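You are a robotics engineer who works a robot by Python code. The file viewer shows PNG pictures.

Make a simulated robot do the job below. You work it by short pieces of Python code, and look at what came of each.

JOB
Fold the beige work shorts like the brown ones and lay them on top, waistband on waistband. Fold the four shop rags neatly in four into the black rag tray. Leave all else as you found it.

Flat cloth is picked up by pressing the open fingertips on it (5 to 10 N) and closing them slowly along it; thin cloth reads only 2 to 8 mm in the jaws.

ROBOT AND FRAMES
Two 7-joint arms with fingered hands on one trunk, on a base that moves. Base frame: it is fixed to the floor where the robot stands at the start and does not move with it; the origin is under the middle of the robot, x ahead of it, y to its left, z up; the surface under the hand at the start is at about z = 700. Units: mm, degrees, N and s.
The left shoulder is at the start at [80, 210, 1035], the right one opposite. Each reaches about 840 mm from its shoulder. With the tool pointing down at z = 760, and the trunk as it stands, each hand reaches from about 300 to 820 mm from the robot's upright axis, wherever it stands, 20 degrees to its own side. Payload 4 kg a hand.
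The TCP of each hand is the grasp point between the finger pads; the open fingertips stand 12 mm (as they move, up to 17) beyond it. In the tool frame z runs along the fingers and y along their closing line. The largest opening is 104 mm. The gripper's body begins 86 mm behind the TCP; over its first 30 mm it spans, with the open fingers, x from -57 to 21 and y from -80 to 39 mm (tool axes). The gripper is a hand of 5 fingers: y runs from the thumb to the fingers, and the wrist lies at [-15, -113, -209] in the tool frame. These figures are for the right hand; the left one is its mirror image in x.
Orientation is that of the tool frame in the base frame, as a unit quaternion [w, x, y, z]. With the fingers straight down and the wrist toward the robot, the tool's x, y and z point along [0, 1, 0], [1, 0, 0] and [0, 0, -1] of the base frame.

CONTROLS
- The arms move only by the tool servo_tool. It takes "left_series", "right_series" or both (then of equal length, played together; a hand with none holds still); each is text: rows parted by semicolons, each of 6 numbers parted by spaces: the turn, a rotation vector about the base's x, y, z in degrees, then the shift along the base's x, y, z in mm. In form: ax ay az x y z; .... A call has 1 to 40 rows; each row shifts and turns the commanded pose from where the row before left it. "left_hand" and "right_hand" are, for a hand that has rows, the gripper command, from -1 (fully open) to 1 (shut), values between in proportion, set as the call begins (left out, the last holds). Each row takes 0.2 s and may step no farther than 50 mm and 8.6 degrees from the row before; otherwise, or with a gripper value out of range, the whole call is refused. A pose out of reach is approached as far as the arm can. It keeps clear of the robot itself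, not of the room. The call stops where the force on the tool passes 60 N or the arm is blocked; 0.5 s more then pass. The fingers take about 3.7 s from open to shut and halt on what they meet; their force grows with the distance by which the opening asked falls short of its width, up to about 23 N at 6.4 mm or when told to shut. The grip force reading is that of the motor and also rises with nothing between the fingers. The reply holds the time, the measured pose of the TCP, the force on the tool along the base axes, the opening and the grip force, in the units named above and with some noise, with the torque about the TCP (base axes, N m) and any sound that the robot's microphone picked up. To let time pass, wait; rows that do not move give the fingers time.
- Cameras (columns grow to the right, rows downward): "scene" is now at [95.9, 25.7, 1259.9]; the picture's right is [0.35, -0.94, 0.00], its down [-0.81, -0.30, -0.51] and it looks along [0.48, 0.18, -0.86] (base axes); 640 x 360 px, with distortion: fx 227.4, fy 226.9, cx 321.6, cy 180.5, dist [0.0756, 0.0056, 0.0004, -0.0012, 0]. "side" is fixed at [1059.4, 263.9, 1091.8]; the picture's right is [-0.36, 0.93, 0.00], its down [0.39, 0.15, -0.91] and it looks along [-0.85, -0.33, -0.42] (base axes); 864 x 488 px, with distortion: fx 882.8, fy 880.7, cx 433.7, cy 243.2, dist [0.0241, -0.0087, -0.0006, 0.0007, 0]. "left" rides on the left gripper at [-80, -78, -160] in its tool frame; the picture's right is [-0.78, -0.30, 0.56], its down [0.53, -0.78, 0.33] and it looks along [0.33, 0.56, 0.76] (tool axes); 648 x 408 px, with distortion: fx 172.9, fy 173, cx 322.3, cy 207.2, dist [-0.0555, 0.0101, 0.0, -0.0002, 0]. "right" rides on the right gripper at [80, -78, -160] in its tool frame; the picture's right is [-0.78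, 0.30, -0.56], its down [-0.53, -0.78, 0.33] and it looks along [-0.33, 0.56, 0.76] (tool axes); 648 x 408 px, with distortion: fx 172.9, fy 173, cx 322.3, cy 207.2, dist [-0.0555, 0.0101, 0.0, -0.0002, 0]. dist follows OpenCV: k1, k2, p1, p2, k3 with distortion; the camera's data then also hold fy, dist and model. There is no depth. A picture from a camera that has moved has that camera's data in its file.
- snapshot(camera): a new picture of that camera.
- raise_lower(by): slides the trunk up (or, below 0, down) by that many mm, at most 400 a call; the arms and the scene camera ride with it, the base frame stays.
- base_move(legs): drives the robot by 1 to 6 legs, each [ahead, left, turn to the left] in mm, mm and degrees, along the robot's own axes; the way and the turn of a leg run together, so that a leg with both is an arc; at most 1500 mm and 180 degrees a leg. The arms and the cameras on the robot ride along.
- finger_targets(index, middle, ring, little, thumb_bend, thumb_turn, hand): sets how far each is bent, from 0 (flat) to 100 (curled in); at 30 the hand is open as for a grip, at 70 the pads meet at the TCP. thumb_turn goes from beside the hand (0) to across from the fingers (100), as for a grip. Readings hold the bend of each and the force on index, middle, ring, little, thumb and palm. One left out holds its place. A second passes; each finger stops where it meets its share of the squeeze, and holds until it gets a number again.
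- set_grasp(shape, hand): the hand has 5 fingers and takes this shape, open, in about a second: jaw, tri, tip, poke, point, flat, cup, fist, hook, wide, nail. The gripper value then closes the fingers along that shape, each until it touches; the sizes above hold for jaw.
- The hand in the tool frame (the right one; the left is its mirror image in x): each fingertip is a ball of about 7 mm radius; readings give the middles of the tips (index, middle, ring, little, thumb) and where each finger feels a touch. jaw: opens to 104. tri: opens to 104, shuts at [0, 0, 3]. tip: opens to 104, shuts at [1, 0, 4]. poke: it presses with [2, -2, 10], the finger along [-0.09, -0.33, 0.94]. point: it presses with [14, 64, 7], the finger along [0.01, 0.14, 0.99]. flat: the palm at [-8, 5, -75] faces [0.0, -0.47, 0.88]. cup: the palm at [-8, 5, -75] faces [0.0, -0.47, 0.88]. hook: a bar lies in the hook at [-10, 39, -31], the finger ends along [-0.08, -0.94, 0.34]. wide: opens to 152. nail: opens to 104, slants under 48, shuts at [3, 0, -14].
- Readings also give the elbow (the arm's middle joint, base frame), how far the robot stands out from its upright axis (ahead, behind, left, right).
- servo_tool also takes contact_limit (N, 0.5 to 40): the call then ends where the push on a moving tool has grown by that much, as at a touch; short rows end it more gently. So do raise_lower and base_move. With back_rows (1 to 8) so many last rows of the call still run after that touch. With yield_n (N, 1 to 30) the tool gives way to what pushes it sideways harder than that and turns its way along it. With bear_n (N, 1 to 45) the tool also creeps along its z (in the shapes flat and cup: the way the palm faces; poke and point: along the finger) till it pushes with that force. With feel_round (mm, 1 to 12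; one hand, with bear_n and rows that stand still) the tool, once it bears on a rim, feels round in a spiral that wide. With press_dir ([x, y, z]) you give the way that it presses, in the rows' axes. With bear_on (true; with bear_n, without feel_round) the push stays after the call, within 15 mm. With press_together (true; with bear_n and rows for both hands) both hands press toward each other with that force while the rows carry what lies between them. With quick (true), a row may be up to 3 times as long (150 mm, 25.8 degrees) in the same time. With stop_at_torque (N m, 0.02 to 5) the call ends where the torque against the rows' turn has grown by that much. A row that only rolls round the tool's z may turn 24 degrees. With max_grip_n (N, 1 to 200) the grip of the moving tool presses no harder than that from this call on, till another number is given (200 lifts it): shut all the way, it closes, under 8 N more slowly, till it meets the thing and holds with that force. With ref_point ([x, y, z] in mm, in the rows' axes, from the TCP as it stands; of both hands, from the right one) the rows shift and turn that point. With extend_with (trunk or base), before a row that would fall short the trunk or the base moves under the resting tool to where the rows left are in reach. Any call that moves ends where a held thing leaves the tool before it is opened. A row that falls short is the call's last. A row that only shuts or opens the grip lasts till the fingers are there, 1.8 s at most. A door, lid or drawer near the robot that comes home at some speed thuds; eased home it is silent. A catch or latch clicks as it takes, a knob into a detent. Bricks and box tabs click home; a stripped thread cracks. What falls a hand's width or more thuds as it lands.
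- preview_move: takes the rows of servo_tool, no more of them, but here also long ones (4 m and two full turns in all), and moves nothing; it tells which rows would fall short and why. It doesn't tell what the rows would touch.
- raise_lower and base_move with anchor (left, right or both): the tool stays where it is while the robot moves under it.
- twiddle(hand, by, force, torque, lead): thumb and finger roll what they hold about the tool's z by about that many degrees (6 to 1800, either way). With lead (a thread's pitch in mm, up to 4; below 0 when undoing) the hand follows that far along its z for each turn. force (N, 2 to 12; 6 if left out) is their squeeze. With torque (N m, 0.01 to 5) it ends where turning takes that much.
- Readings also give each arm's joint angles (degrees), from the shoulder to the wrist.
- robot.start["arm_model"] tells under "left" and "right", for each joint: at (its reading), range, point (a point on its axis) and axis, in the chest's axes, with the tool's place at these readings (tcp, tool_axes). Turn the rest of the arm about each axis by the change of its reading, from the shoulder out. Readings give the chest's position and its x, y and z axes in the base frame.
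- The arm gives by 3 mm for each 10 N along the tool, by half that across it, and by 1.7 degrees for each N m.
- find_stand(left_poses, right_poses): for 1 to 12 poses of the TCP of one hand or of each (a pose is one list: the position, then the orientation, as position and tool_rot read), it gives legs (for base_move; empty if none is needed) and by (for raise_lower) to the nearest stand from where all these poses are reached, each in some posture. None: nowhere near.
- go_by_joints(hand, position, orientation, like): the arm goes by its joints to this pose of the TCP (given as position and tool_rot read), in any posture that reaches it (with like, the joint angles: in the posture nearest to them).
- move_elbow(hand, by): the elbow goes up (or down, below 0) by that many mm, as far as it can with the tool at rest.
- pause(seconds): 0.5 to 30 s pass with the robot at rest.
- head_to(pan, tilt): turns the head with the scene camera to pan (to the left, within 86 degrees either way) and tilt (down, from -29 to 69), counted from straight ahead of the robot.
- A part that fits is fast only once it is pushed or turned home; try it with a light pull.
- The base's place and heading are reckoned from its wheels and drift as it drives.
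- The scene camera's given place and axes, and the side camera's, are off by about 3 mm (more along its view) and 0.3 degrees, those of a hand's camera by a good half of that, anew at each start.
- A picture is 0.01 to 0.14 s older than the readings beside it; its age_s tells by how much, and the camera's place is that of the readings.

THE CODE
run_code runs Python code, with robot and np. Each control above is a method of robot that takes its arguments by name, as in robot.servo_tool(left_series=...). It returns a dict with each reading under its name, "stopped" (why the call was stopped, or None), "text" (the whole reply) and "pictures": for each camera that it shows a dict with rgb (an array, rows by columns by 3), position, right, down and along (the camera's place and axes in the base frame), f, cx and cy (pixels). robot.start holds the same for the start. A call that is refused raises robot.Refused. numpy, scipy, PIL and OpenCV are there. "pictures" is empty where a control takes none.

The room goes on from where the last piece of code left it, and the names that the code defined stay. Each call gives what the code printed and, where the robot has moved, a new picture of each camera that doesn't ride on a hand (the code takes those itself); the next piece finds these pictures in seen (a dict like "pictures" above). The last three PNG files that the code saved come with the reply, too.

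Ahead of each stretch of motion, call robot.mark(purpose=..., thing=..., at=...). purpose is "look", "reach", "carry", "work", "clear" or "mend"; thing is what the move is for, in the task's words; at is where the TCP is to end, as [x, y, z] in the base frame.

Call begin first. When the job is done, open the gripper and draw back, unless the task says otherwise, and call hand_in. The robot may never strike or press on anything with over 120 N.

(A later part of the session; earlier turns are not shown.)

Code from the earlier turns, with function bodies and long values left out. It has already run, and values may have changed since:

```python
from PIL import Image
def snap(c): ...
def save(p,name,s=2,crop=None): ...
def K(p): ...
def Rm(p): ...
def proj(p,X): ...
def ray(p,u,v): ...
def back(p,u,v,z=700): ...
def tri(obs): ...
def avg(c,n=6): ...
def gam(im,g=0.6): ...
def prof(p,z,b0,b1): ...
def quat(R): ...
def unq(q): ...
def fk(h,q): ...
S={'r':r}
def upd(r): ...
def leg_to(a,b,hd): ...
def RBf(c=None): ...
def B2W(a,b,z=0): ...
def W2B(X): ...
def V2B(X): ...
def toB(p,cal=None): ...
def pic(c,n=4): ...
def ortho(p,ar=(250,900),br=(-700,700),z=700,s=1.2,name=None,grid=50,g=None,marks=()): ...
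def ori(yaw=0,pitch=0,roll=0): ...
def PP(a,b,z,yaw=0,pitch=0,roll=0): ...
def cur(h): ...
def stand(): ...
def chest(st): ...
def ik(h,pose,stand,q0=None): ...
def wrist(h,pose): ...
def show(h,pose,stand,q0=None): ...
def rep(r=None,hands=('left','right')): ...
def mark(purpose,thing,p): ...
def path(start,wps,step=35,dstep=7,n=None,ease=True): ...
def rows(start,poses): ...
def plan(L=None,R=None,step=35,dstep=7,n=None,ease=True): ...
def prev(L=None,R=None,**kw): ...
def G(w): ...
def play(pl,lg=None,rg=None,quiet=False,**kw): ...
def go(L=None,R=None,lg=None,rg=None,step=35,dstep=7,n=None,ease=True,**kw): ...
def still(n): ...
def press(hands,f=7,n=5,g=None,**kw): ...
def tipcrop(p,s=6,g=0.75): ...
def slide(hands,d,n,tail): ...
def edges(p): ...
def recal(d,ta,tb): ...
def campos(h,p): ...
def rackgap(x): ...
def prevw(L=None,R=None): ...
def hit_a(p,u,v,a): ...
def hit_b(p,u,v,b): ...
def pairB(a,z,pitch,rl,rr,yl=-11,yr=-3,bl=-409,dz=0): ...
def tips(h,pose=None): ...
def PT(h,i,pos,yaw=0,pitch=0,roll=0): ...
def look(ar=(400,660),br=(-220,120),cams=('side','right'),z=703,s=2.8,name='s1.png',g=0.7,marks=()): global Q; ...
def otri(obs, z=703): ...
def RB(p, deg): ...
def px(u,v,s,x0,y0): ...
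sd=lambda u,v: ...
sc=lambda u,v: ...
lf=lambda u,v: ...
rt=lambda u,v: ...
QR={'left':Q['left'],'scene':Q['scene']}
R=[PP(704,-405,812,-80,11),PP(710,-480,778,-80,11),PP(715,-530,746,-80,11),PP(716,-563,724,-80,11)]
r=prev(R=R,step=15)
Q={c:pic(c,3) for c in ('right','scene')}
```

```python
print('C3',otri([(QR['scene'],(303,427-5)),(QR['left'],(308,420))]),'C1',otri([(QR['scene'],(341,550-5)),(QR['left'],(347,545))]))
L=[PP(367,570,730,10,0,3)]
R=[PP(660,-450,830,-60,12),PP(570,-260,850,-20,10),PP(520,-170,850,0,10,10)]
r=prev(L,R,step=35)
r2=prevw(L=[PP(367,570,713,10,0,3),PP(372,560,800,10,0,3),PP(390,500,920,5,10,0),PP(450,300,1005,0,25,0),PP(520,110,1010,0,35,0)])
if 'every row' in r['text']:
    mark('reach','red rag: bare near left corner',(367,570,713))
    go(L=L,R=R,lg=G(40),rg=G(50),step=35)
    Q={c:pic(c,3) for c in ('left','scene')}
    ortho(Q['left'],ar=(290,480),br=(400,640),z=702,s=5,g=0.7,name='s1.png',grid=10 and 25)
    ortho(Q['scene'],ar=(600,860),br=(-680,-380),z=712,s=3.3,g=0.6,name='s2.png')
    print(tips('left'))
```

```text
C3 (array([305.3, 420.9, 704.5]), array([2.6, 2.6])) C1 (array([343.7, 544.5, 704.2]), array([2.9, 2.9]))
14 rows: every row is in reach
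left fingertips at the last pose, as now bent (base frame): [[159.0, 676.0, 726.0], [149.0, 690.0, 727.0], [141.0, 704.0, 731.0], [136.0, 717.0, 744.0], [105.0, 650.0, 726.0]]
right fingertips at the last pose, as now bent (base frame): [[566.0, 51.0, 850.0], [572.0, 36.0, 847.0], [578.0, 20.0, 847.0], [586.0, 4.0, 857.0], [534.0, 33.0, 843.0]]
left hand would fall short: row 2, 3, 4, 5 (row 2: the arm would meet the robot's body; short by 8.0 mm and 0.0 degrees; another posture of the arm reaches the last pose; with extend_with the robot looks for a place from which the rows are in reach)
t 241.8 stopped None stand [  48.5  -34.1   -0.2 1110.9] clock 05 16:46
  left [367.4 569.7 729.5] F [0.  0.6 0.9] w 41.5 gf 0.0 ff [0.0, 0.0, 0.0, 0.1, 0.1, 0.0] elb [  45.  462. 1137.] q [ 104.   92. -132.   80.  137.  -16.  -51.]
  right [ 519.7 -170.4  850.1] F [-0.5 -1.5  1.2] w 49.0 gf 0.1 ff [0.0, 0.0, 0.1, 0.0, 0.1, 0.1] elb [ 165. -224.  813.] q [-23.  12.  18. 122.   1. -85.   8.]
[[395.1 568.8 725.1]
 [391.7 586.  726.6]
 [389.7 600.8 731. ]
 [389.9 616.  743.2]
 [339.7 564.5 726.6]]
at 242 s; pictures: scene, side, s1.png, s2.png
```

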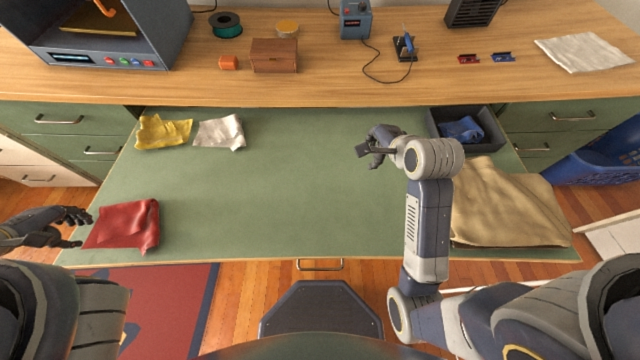

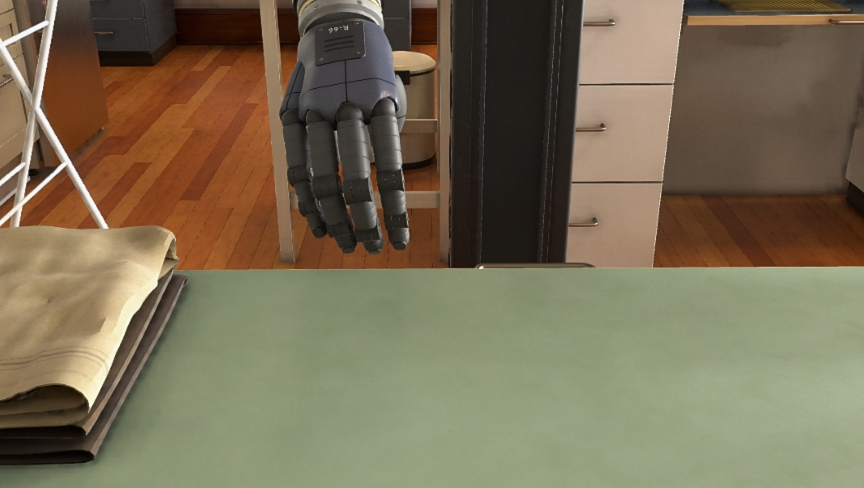

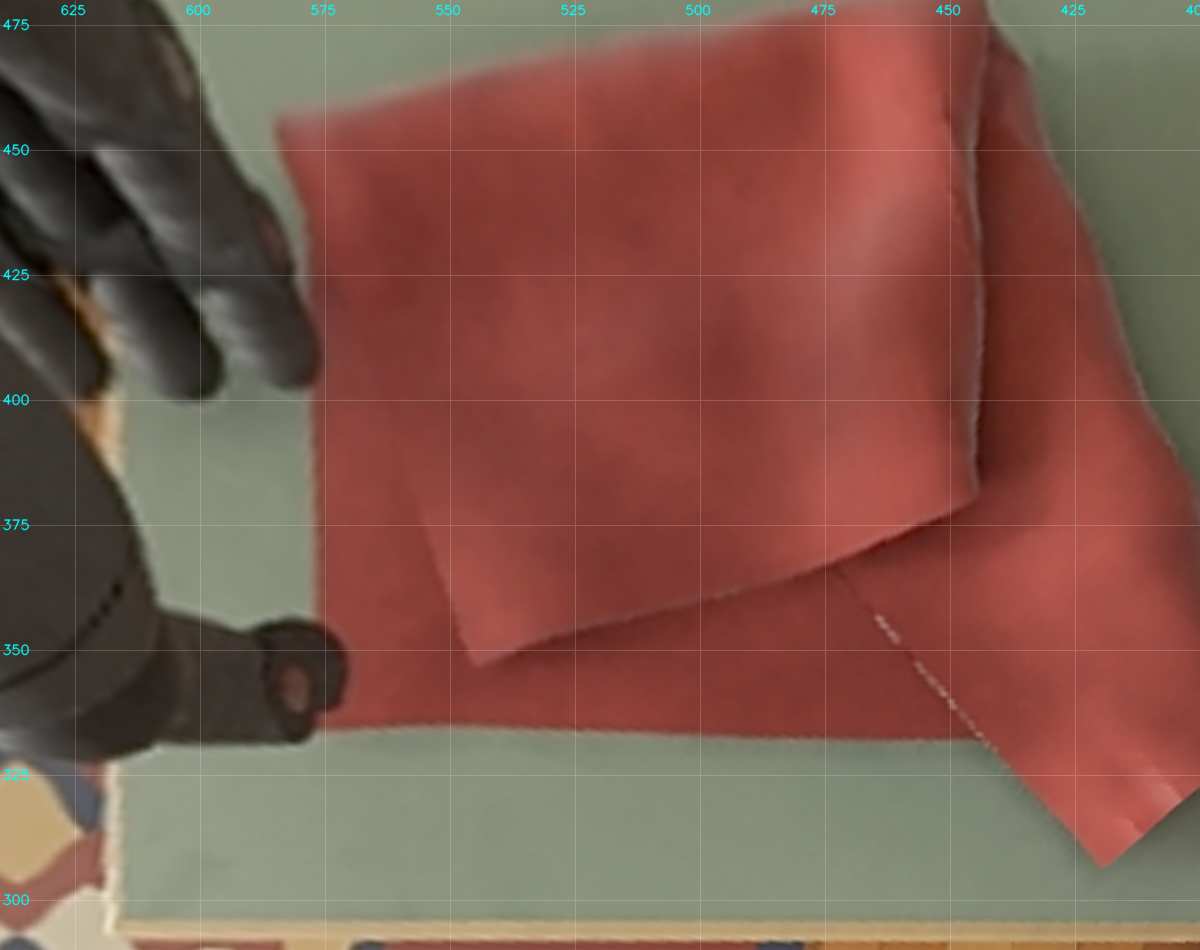

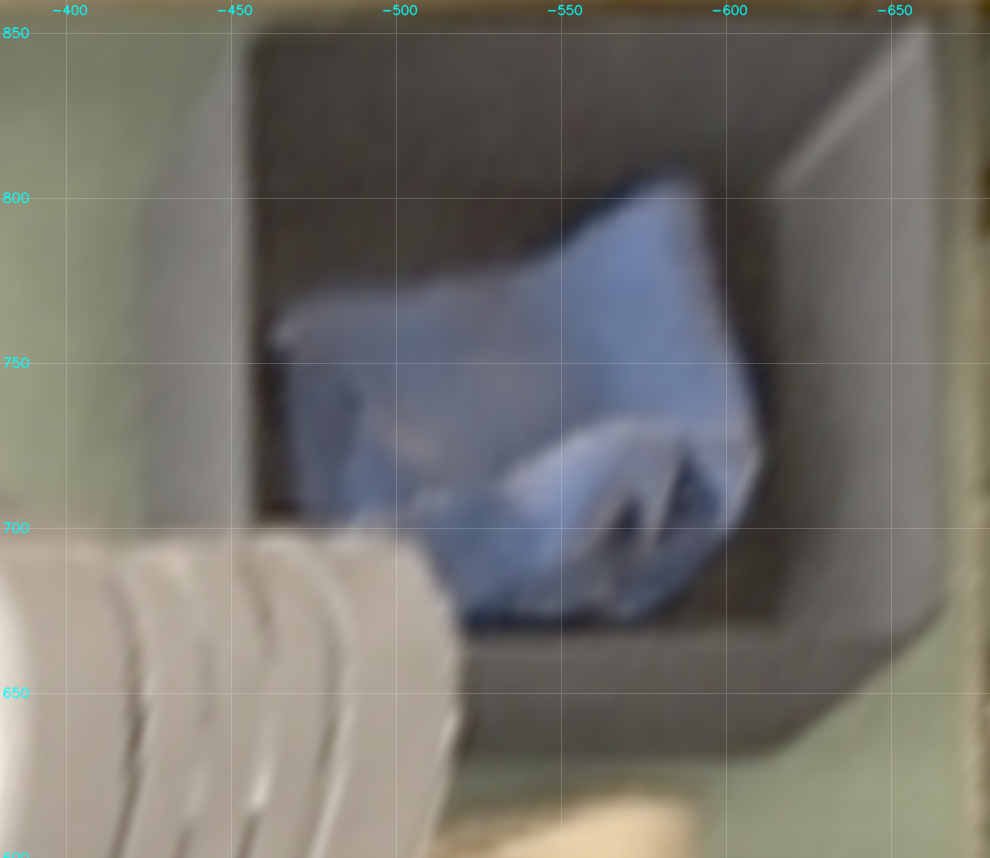

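```python
P0=PP(368,570,713,10,0,3)
for path_ in ([P0,PP(385,545,770,10,0,0),PP(430,450,870,5,5,0),PP(480,280,970,0,20,0),PP(520,110,1010,0,35,0)],
              [P0,PP(400,545,770,0,0,0),PP(460,450,870,-10,5,-5),PP(510,280,970,-10,20,-5),PP(540,110,1010,0,35,0)],
              [P0,PP(400,520,760,10,0,0),PP(470,420,830,0,0,0),PP(520,280,930,0,10,0),PP(540,110,1010,0,35,0)],
              [P0,PP(380,560,800,10,0,8),PP(420,500,900,5,5,10),PP(480,300,1000,0,20,5),PP(520,110,1010,0,35,0)]):
    r=prev(L=path_,step=30)
st=stand()
for q0 in ([0,45,0,90,0,-70,0],[40,40,-40,80,40,-70,-20],[70,60,-80,80,70,-60,-30]):
    q=np.array(q0,float)
    for p in (P0,PP(380,560,800,10,0,0),PP(420,500,900,5,5,0),PP(480,300,1000,0,20,0),PP(520,110,1010,0,35,0)): q=show('left',p,st,q)
    print()
```

```text
24 rows: left hand would fall short: row 6, 7, 8, 9, 10, 11, 12, 13, 14, 15, 16, 17, 18, 19, 20, 21, 22, 23, 24 (row 6: the arm would meet the robot's body; short by 14.0 mm and 1.0 degrees; another posture of the arm reaches the last pose; with extend_with the robot looks for a place from which the rows are in reach)
left fingertips at the last pose, as now bent (base frame): [[471.0, 301.0, 1022.0], [464.0, 317.0, 1022.0], [456.0, 331.0, 1026.0], [447.0, 343.0, 1037.0], [426.0, 290.0, 992.0]]
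24 rows: left hand would fall short: row 14 (row 14: the arm would meet the robot's body; short by 29.0 mm and 2.0 degrees; another posture of the arm reaches the last pose; with extend_with the robot looks for a place from which the rows are in reach)
left fingertips at the last pose, as now bent (base frame): [[489.0, 309.0, 1023.0], [483.0, 325.0, 1023.0], [474.0, 339.0, 1026.0], [465.0, 351.0, 1037.0], [444.0, 297.0, 992.0]]
24 rows: left hand would fall short: row 6 (row 6: the arm would meet the robot's body; short by 20.0 mm and 1.0 degrees; another posture of the arm reaches the last pose; with extend_with the robot looks for a place from which the rows are in reach)
left fingertips at the last pose, as now bent (base frame): [[489.0, 308.0, 1023.0], [483.0, 324.0, 1023.0], [475.0, 338.0, 1026.0], [465.0, 350.0, 1038.0], [445.0, 297.0, 992.0]]
26 rows: left hand would fall short: row 5, 6, 7, 8, 9, 10, 11, 12, 13, 14, 15, 16, 17, 18, 19, 20, 21, 22, 23, 24, 25, 26 (row 5: the arm would meet the robot's body; short by 9.0 mm and 0.0 degrees; another posture of the arm reaches the last pose; with extend_with the robot looks for a place from which the rows are in reach)
left fingertips at the last pose, as now bent (base frame): [[471.0, 301.0, 1023.0], [464.0, 317.0, 1023.0], [456.0, 331.0, 1026.0], [446.0, 343.0, 1037.0], [426.0, 290.0, 992.0]]
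left [368. 570. 713.] err 0.0 q [ 55.  27.  25.  77.  22. -86. -68.] elb [205. 270. 837.] wr [254. 554. 922.] d 444
left [380. 560. 800.] err 0.0 q [  54.   35.   23.   84.   20. -100.  -59.] elb [227. 299. 857.] wr [ 266.  555. 1009.] d 418
left [420. 500. 900.] err 0.0 q [  49.   41.   21.   97.   25. -113.  -47.] elb [254. 308. 874.] wr [ 288.  505. 1098.] d 368
left [ 480.  300. 1000.] err 0.0 q [  34.   38.    6.  128.   32. -113.  -13.] elb [269. 266. 863.] wr [ 302.  315. 1158.] d 230
left [ 520.  110. 1010.] err 0.0 q [  5.  25. -21. 136. -11. -90.  13.] elb [236. 190. 832.] wr [ 307.  125. 1116.] d 187

left [368. 570. 713.] err 0.0 q [ 87.  27. -22.  77.  39. -78. -55.] elb [127. 295. 836.] wr [254. 554. 922.] d 444
left [380. 560. 800.] err 0.0 q [ 85.  35. -21.  84.  41. -91. -44.] elb [136. 332. 855.] wr [ 266.  555. 1009.] d 418
left [420. 500. 900.] err 0.0 q [  79.   41.  -20.   97.   48. -101.  -31.] elb [157. 355. 873.] wr [ 288.  505. 1098.] d 369
left [ 480.  300. 1000.] err 0.0 q [  60.   41.  -23.  128.   44. -103.    1.] elb [211. 336. 872.] wr [ 302.  315. 1158.] d 230
left [ 520.  110. 1010.] err 0.0 q [ 30.  34. -50. 136.  -5. -92.  28.] elb [256. 266. 855.] wr [ 307.  125. 1116.] d 187

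left [368. 570. 713.] err 0.0 q [105.  34. -52.  77.  51. -70. -47.] elb [ 72. 324. 856.] wr [254. 554. 922.] d 444
left [380. 560. 800.] err 0.0 q [102.  43. -49.  84.  55. -82. -35.] elb [ 74. 361. 882.] wr [ 266.  555. 1009.] d 418
left [420. 500. 900.] err 0.0 q [ 97.  49. -46.  97.  62. -89. -22.] elb [ 89. 389. 905.] wr [ 288.  505. 1098.] d 369
left [ 480.  300. 1000.] err 0.0 q [ 80.  50. -45. 128.  54. -90.  12.] elb [154. 394. 908.] wr [ 302.  315. 1158.] d 230
left [ 520.  110. 1010.] err 0.0 q [ 43.  47. -65. 136.   2. -93.  43.] elb [272. 331. 900.] wr [ 307.  125. 1116.] d 187
at 242 s; pictures: scene, side
```

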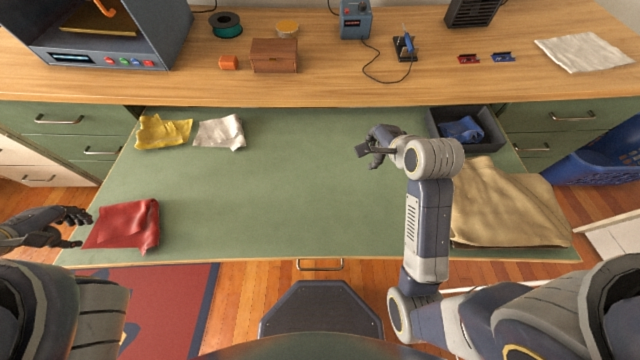

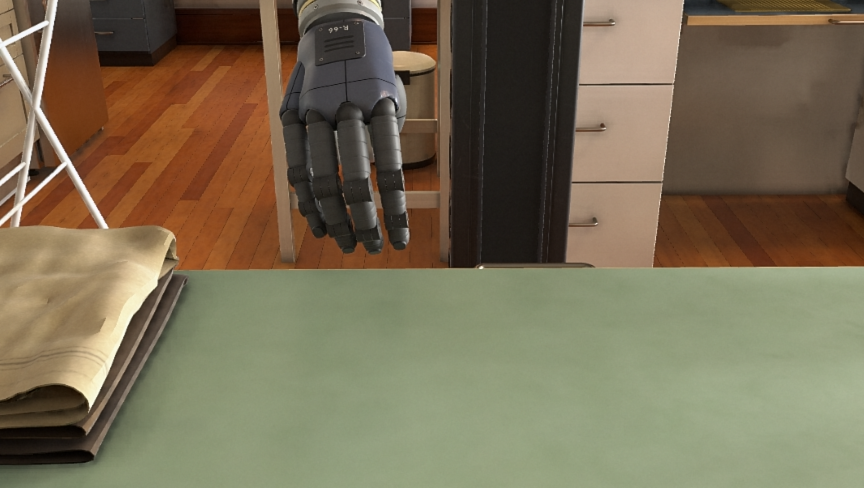

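```python
def ok(L=None,R=None,**kw):
    pl=plan(L,R,**kw)
    r=robot.preview_move(**{h+'_series':rows(cur(h),pl[h][:40]) for h in pl})
    t=r['text'].split('\n')[0]
    return ('every row' in t),t[:200]
for yw,pt in ((0,-10),(0,-20),(-20,-10),(-20,0),(-35,0),(-35,-10),(20,-15)):
    for da in (0,30):
        path_=[P0,PP(378+da/3,545,765,(10+yw)/2,pt*0.7,0),PP(400+da,460,850,yw,pt,0),PP(460+da,300,950,yw/2,pt/3+8,0),PP(530,110,1010,0,35,0)]
        print(yw,pt,da,ok(L=path_,step=30))
```

```text
0 -10 0 (False, "left hand would fall short: row 5, 10, 11, 12, 13, 14, 15, 16, 17, 18, 19, 20, 21, 22, 23, 24 (row 5: the arm would meet the robot's body; short by 18.0 mm and 1.0 degrees; another posture of the arm ")
0 -10 30 (False, "left hand would fall short: row 5 (row 5: the arm would meet the robot's body; short by 12.0 mm and 1.0 degrees; another posture of the arm reaches the last pose; with extend_with the robot looks for ")
0 -20 0 (False, "left hand would fall short: row 5 (row 5: the arm would meet the robot's body; short by 24.0 mm and 2.0 degrees; another posture of the arm reaches the last pose; with extend_with the robot looks for ")
0 -20 30 (False, "left hand would fall short: row 5 (row 5: the arm would meet the robot's body; short by 12.0 mm and 1.0 degrees; another posture of the arm reaches the last pose; with extend_with the robot looks for ")
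-20 -10 0 (True, 'every row is in reach')
-20 -10 30 (True, 'every row is in reach')
-20 0 0 (False, "left hand would fall short: row 8, 9, 10, 11, 12, 13, 14, 15, 16, 17, 18, 19, 20, 21, 22, 23, 24 (row 8: the arm would meet the robot's body; short by 7.0 mm and 1.0 degrees; another posture of the ar")
-20 0 30 (False, "left hand would fall short: row 12 (row 12: the arm would meet the robot's body; short by 29.0 mm and 2.0 degrees; another posture of the arm reaches the last pose; with extend_with the robot looks fo")
-35 0 0 (False, "left hand would fall short: row 12, 13, 14, 15, 16, 17, 18, 19, 20, 21, 22, 23, 24, 25 (row 12: the arm would meet the robot's body; short by 20.0 mm and 2.0 degrees; another posture of the arm reache")
-35 0 30 (False, "left hand would fall short: row 14 (row 14: the arm would meet the robot's body; short by 19.0 mm and 2.0 degrees; another posture of the arm reaches the last pose; with extend_with the robot looks fo")
-35 -10 0 (True, 'every row is in reach')
-35 -10 30 (True, 'every row is in reach')
20 -15 0 (False, "left hand would fall short: row 3 (row 3: the arm would meet the robot's body; short by 4.0 mm and 1.0 degrees; another posture of the arm reaches the last pose; with extend_with the robot looks for a")
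20 -15 30 (False, "left hand would fall short: row 4 (row 4: the arm would meet the robot's body; short by 24.0 mm and 3.0 degrees; another posture of the arm reaches the last pose; with extend_with the robot looks for ")
at 242 s; pictures: scene, side
```

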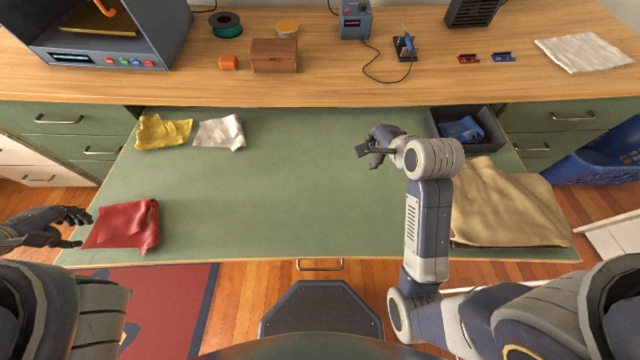

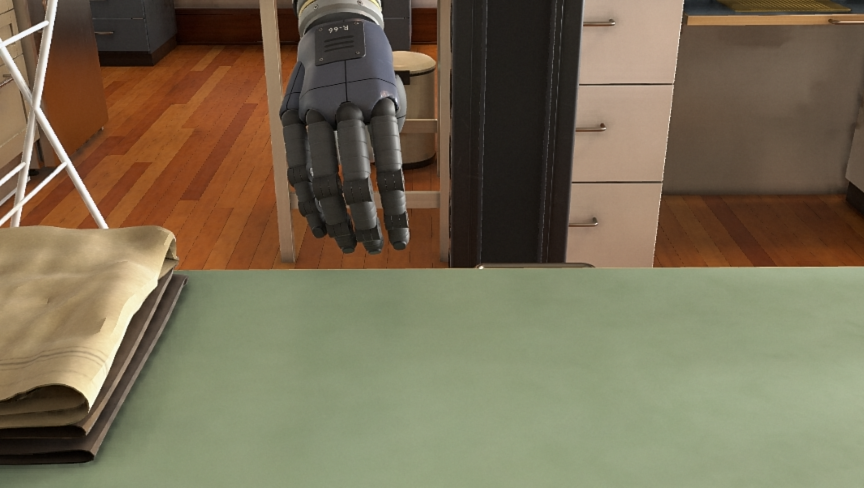

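```python
go(L=[PP(369.5,570.5,715,10,0,3)],n=3)
press(['left'],8,3)
print(tips('left'))
press(['left'],8,3,g=1)
Q={c:pic(c,3) for c in ('left',)}
ortho(Q['left'],ar=(290,480),br=(400,640),z=702,s=5,g=0.7,name='s1.png',grid=25)
save(gam(Q['left']['rgb'],0.7),'s2.png',s=5,crop=(190,110,450,330))
for yw,pt in ((-20,-10),(-30,-12),(-40,-15)):
    for b1,b2,b3 in ((560,520,380),(552,490,340),(545,460,300)):
        path_=[PP(376,b1,765,(10+yw)/2,pt*0.7,0),PP(395,b2,860,yw,pt,0),PP(450,b3,965,yw/2,pt/3+5,0),PP(530,110,1010,0,35,0)]
        print(yw,pt,b1,ok(L=path_,step=30)[0])
```

```text
t 243.0 stopped None stand [  48.5  -34.1   -0.2 1110.9] clock 05 16:47
  left [369.6 570.9 715.1] F [ 1.1 -0.2  1.2] w 41.5 gf 0.1 ff [0.0, 0.0, 0.0, 0.1, 0.1, 0.0] elb [  47.  463. 1123.] q [ 104.   90. -132.   78.  136.  -16.  -52.]
t 243.8 stopped None stand [  48.5  -34.1   -0.2 1111. ] clock 05 16:47
  left [369.5 570.5 712.4] F [ 1.3 -0.3  5.2] w 41.7 gf 0.2 ff [0.0, 0.1, 0.1, 0.0, 0.1, 0.0] elb [  47.  463. 1120.] q [ 104.   89. -132.   78.  136.  -15.  -52.]
[[396.3 568.7 709.4]
 [393.9 586.5 709.6]
 [392.1 601.3 714.1]
 [392.4 616.4 726.5]
 [340.9 565.4 708.8]]
t 247.3 stopped None stand [  48.6  -34.2   -0.2 1111. ] clock 05 16:47
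  left [370.3 571.  711.7] F [ 0.9 -0.9  8.1] w 0.0 gf 23.0 ff [0.0, 0.0, 0.1, 0.1, 0.1, 0.0] elb [  47.  463. 1117.] q [ 104.   89. -131.   78.  136.  -16.  -52.]
-20 -10 560 True
-20 -10 552 False
-20 -10 545 False
-30 -12 560 True
-30 -12 552 True
-30 -12 545 True
-40 -15 560 True
-40 -15 552 True
-40 -15 545 True
at 247 s; pictures: scene, side, s1.png, s2.png
```

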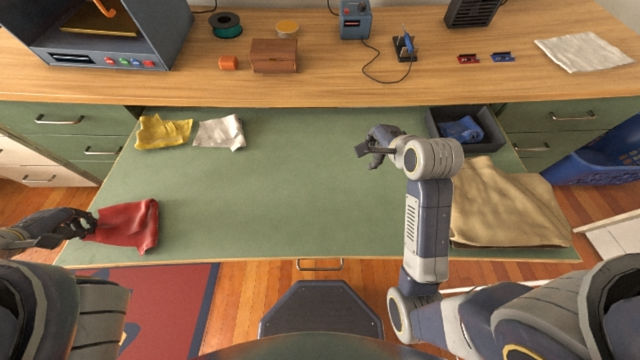

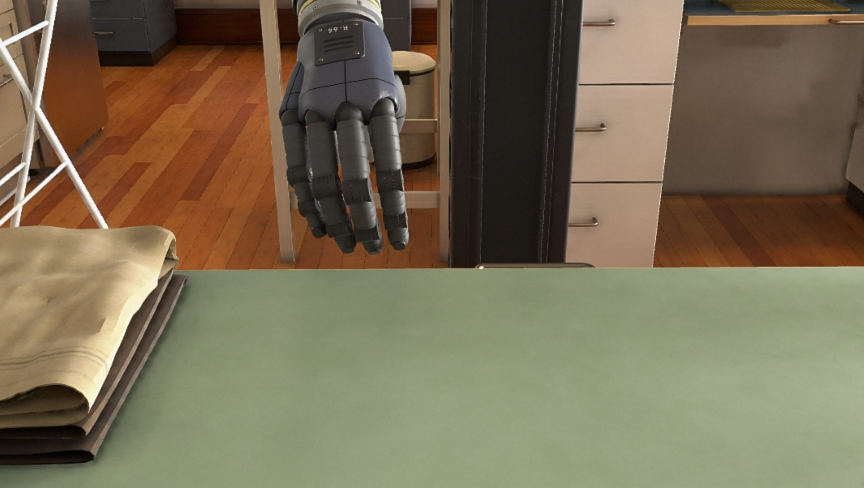

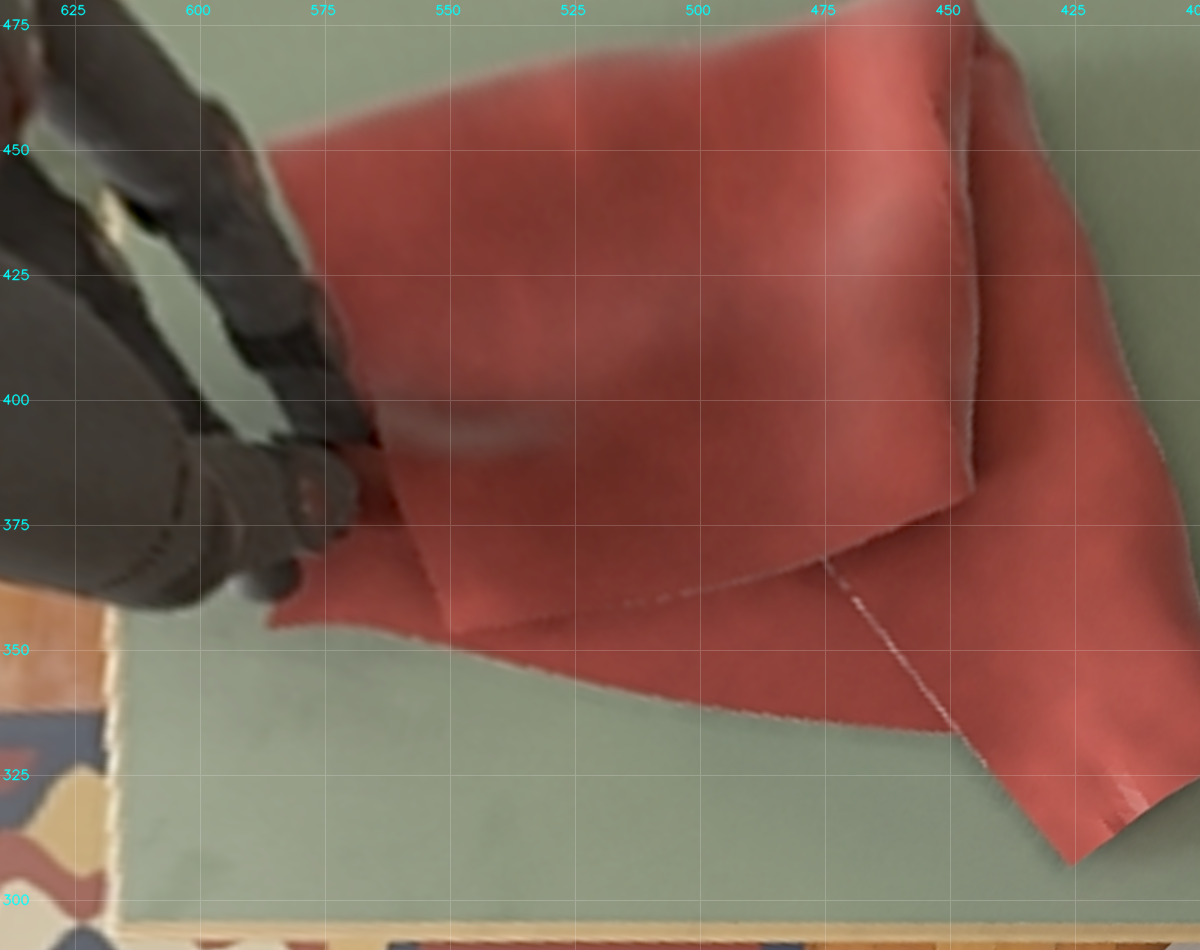

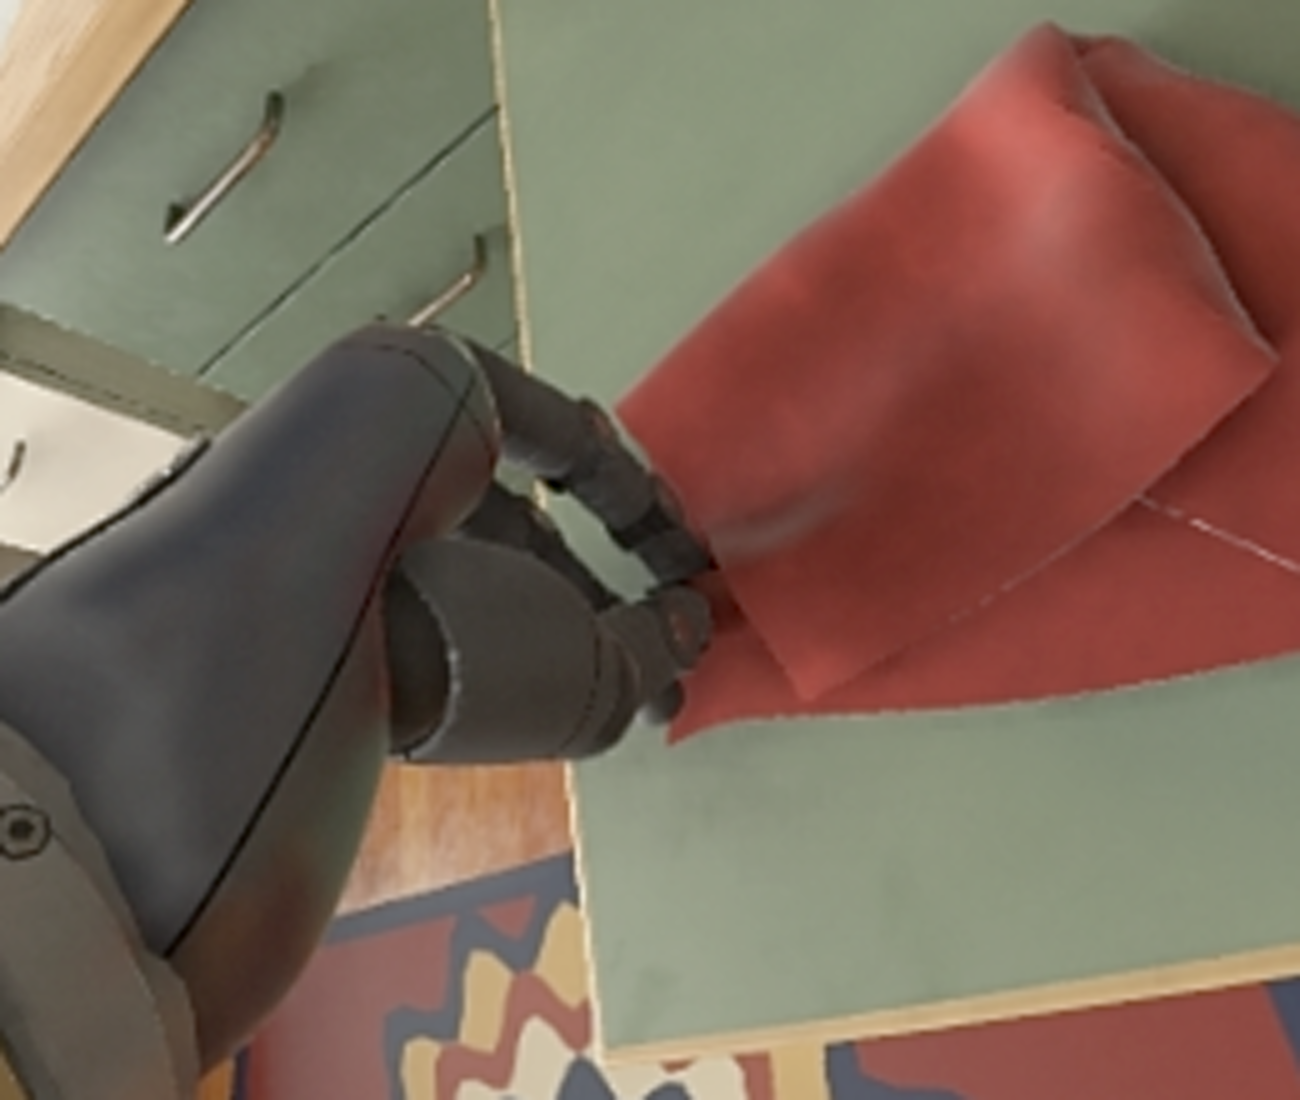

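```python
mark('carry','red rag: lift by a corner so it falls open',(530,110,1010))
path_=[PP(376,560,765,-8,-8,0),PP(395,520,860,-26,-11,0),PP(450,380,965,-13,1,0),PP(530,110,1010,0,35,0)]
o=ok(L=path_,step=25);print(o)
if o[0]:
    go(L=path_,step=25)
    Q={c:pic(c,1) for c in ('side','left','right','scene')}
    Image.fromarray(np.hstack([gam(Q['left']['rgb'],0.7),gam(Q['right']['rgb'],0.7)])).resize((1944,612)).save('s2.png')
```

```text
(True, 'every row is in reach')
t 250.7 stopped None stand [  48.5  -34.1   -0.2 1110.8] clock 05 16:48
  left [407.6 489.1 892.2] F [1.4 0.6 0.8] w 0.0 gf 23.3 ff [0.1, 0.1, 0.0, 0.0, 0.1, 0.0] elb [  60.  456. 1187.] q [ 101.  104. -105.   82.  132.  -60.  -53.]
  off target left 415.4 48.4
at 251 s; pictures: scene, side, s2.png
```

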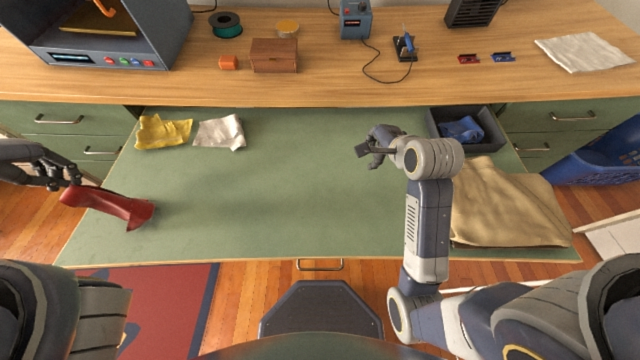

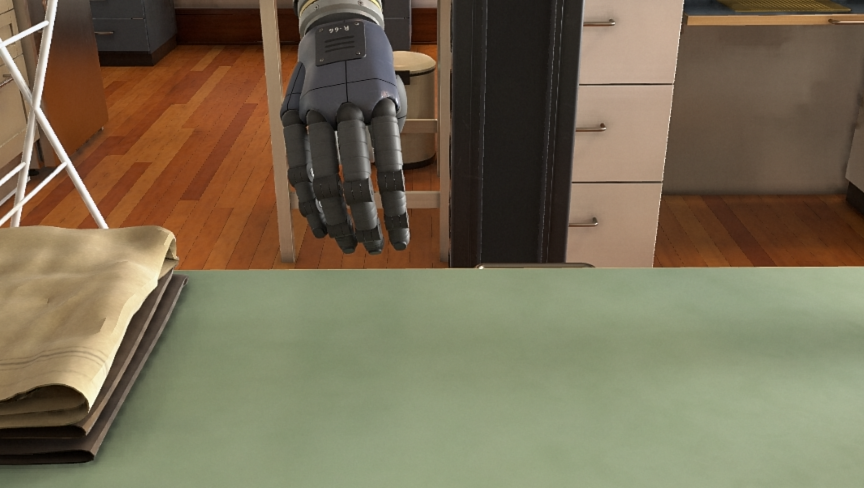

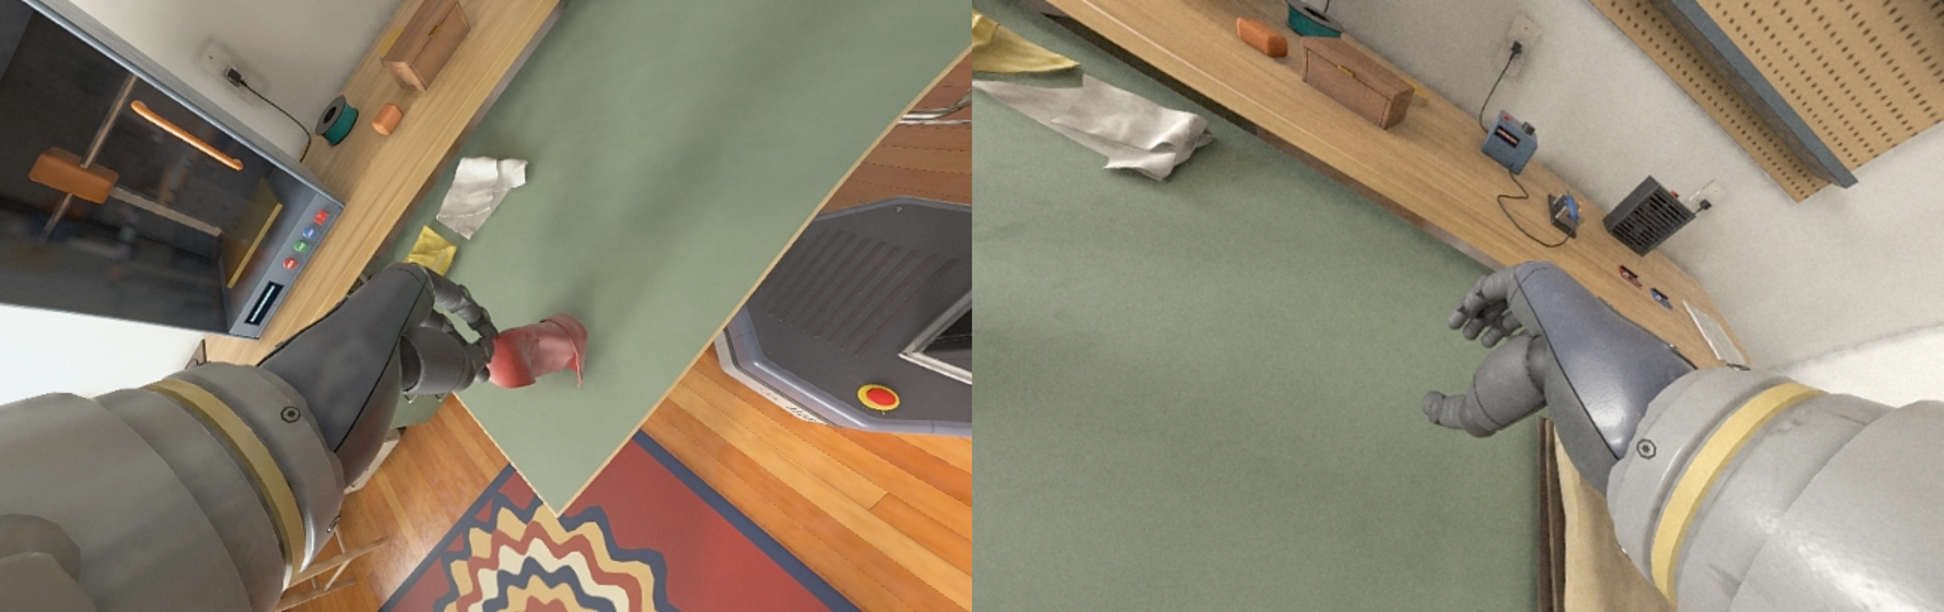

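```python
print(S['r']['text'][:1200])
Q={c:pic(c,3) for c in ('left','scene')}
save(gam(Q['scene']['rgb'],0.7),'s1.png',s=9,crop=(20,150,180,260))
save(gam(Q['left']['rgb'],0.7),'s2.png',s=9,crop=(290,180,420,290))
for yw,pt,a1 in ((-22,-8,420),(-30,-10,440),(-30,-10,480),(-40,-10,500),(-10,0,500)):
    path_=[PP(a1,440,915,yw,pt,0),PP(a1+40,340,965,yw/2,5,0),PP(530,110,1010,0,35,0)]
    print(yw,pt,a1,ok(L=path_,step=25))
```

```text
time_s: 250.7
left_position: [198.4, 606.7, 892.2]
left_tool_rot: [-0.024, 0.708, 0.703, -0.067]
left_wrist_force: [1.1, 1.1, 0.8]
left_torque: [-0.14, 0.26, -0.07]
left_gripper_width: 0.0
left_gripper_force: 23.3
left_shape: jaw
left_bend: [61.0, 74.0, 71.0, 71.0, 71.0, 100.0]
left_finger forces: [0.1, 0.1, 0.0, 0.0, 0.1, 0.0]
left_fingertips: [[-5.1, 19.0, 3.6], [9.9, -8.1, 0.2], [27.5, 5.3, -0.3], [42.2, 7.3, -12.2], [-0.1, 9.2, -1.6]]
left_joint angles: [101.0, 103.7, -105.3, 82.5, 132.1, -59.6, -53.1]
left_elbow: [-111.0, 445.0, 1187.0]
left hand out of reach, approached as far as the arm can: row 12 (row 12: the arm would meet the robot's body; short by 25.0 mm and 2.0 degrees)
right_position: [551.2, 38.9, 849.8]
right_tool_rot: [-0.025, 0.56, 0.819, 0.119]
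right_wrist_force: [-0.4, -0.7, 1.1]
right_torque: [-0.22, 0.03, -0.07]
right_gripper_width: 49.0
right_gripper_force: 0.0
right_shape: jaw
right_bend: [51.0, 51.0, 51.0, 51.0, 53.0, 100.0]
right_finger forces: [0.1, 0.0, 0.0, 0.0, 0.0, 0.0]
right_fingertips: [[5.9, 31.8, 3.9], [-11.3, 32.5, 4.5], [-27.9, 33.8, 0.4], [-43.4, 35.1, -11.9], [-0.3, -33.1, 2.8]]
right_joint angles: [-23.3, 11.4, 18.1, 122.1, 0.7, -85.4, 8.3]

-22 -8 420 (True, 'every row is in reach')
-30 -10 440 (True, 'every row is in reach')
-30 -10 480 (True, 'every row is in reach')
-40 -10 500 (True, 'every row is in reach')
-10 0 500 (True, 'every row is in reach')
at 251 s; pictures: scene, side, s1.png, s2.png
```

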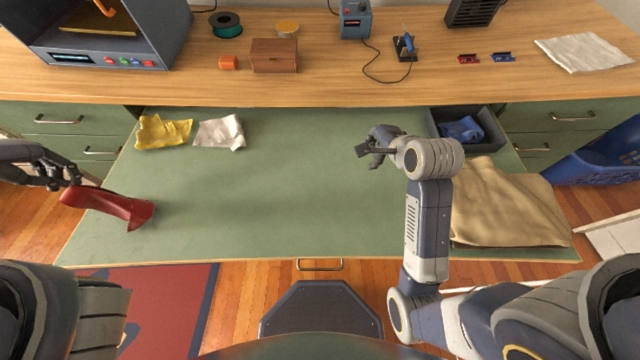

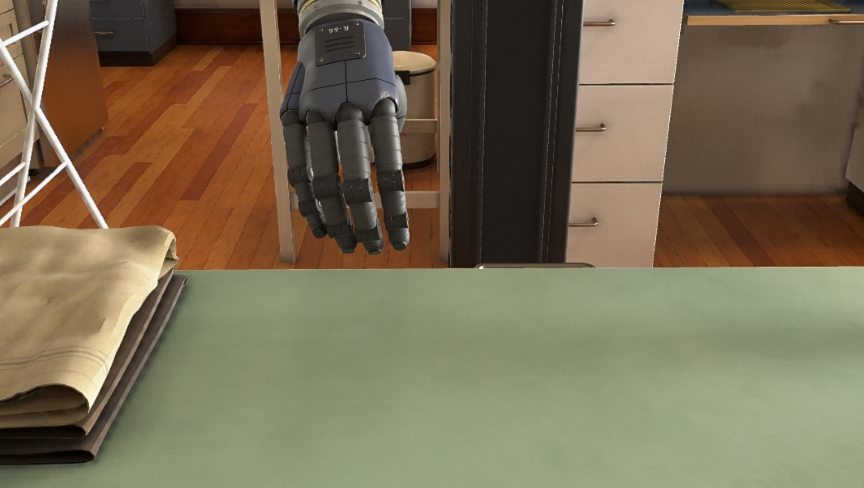

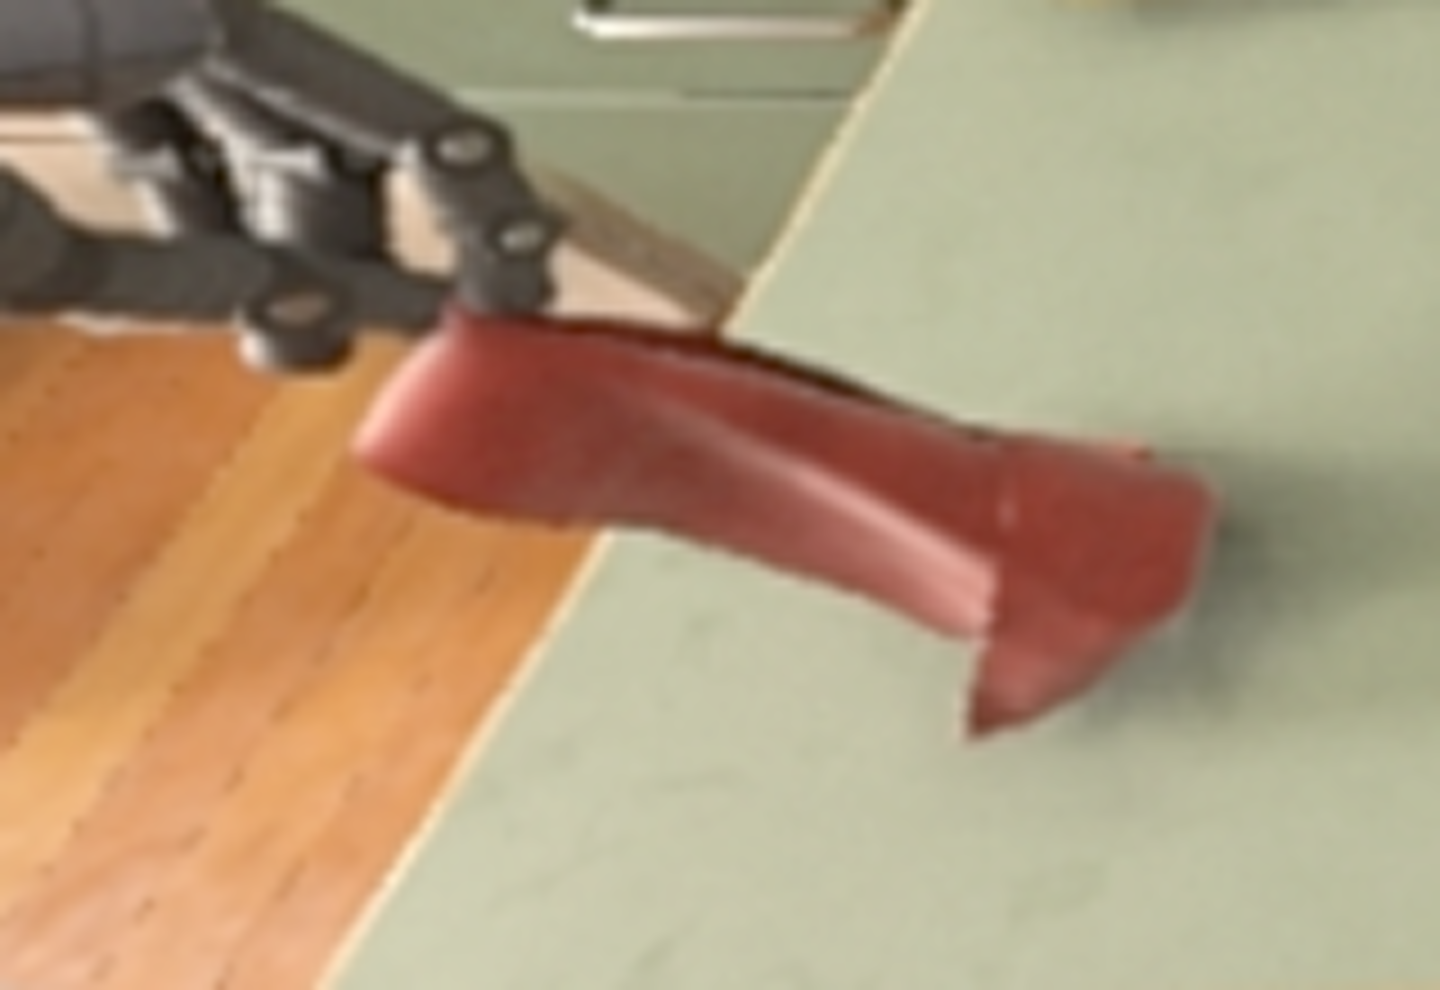

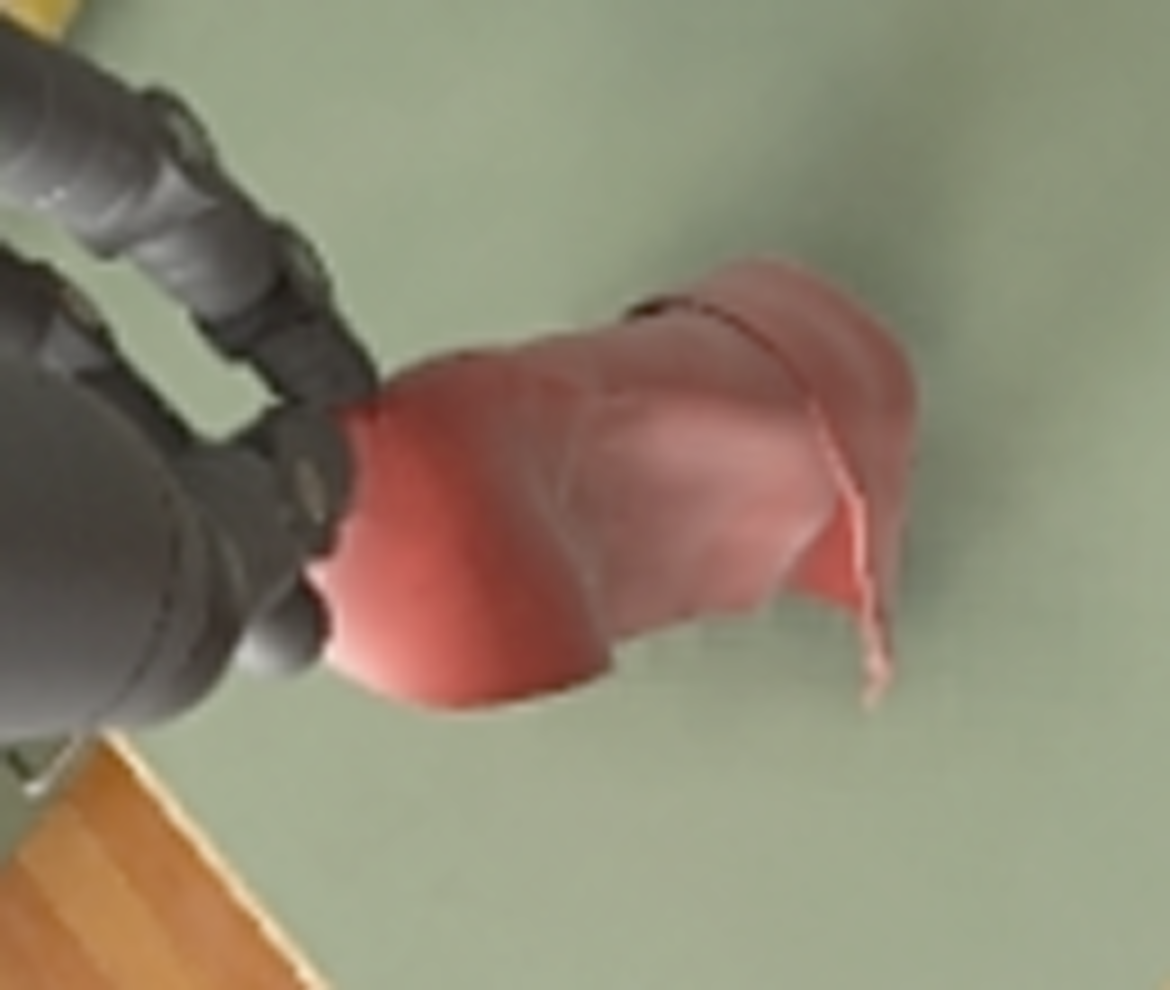

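```python
path_=[PP(470,440,925,-28,-8,0),PP(520,330,975,-15,8,0),PP(540,110,1010,0,35,0)]
o=ok(L=path_,step=28);print(o)
if o[0]:
    go(L=path_,step=28)
    print([l for l in S['r']['text'].split('\n') if 'reach' in l])
    Q={c:pic(c,1) for c in ('side','left','right','scene')}
    Image.fromarray(np.hstack([gam(Q['left']['rgb'],0.7),gam(Q['right']['rgb'],0.7)])).resize((1944,612)).save('s2.png')
```

```text
(True, 'every row is in reach')
t 255.5 stopped None stand [  48.6  -34.2   -0.2 1109.6] clock 05 16:49
  left [ 539.4  109.  1010.4] F [3.2 0.3 1.5] w 0.0 gf 23.0 ff [0.0, 0.0, 0.1, 0.1, 0.0, 0.1] elb [ 302.  422. 1127.] q [ 52.  93. -89. 134.  20. -82.  89.]
[]
at 256 s; pictures: scene, side, s2.png
```

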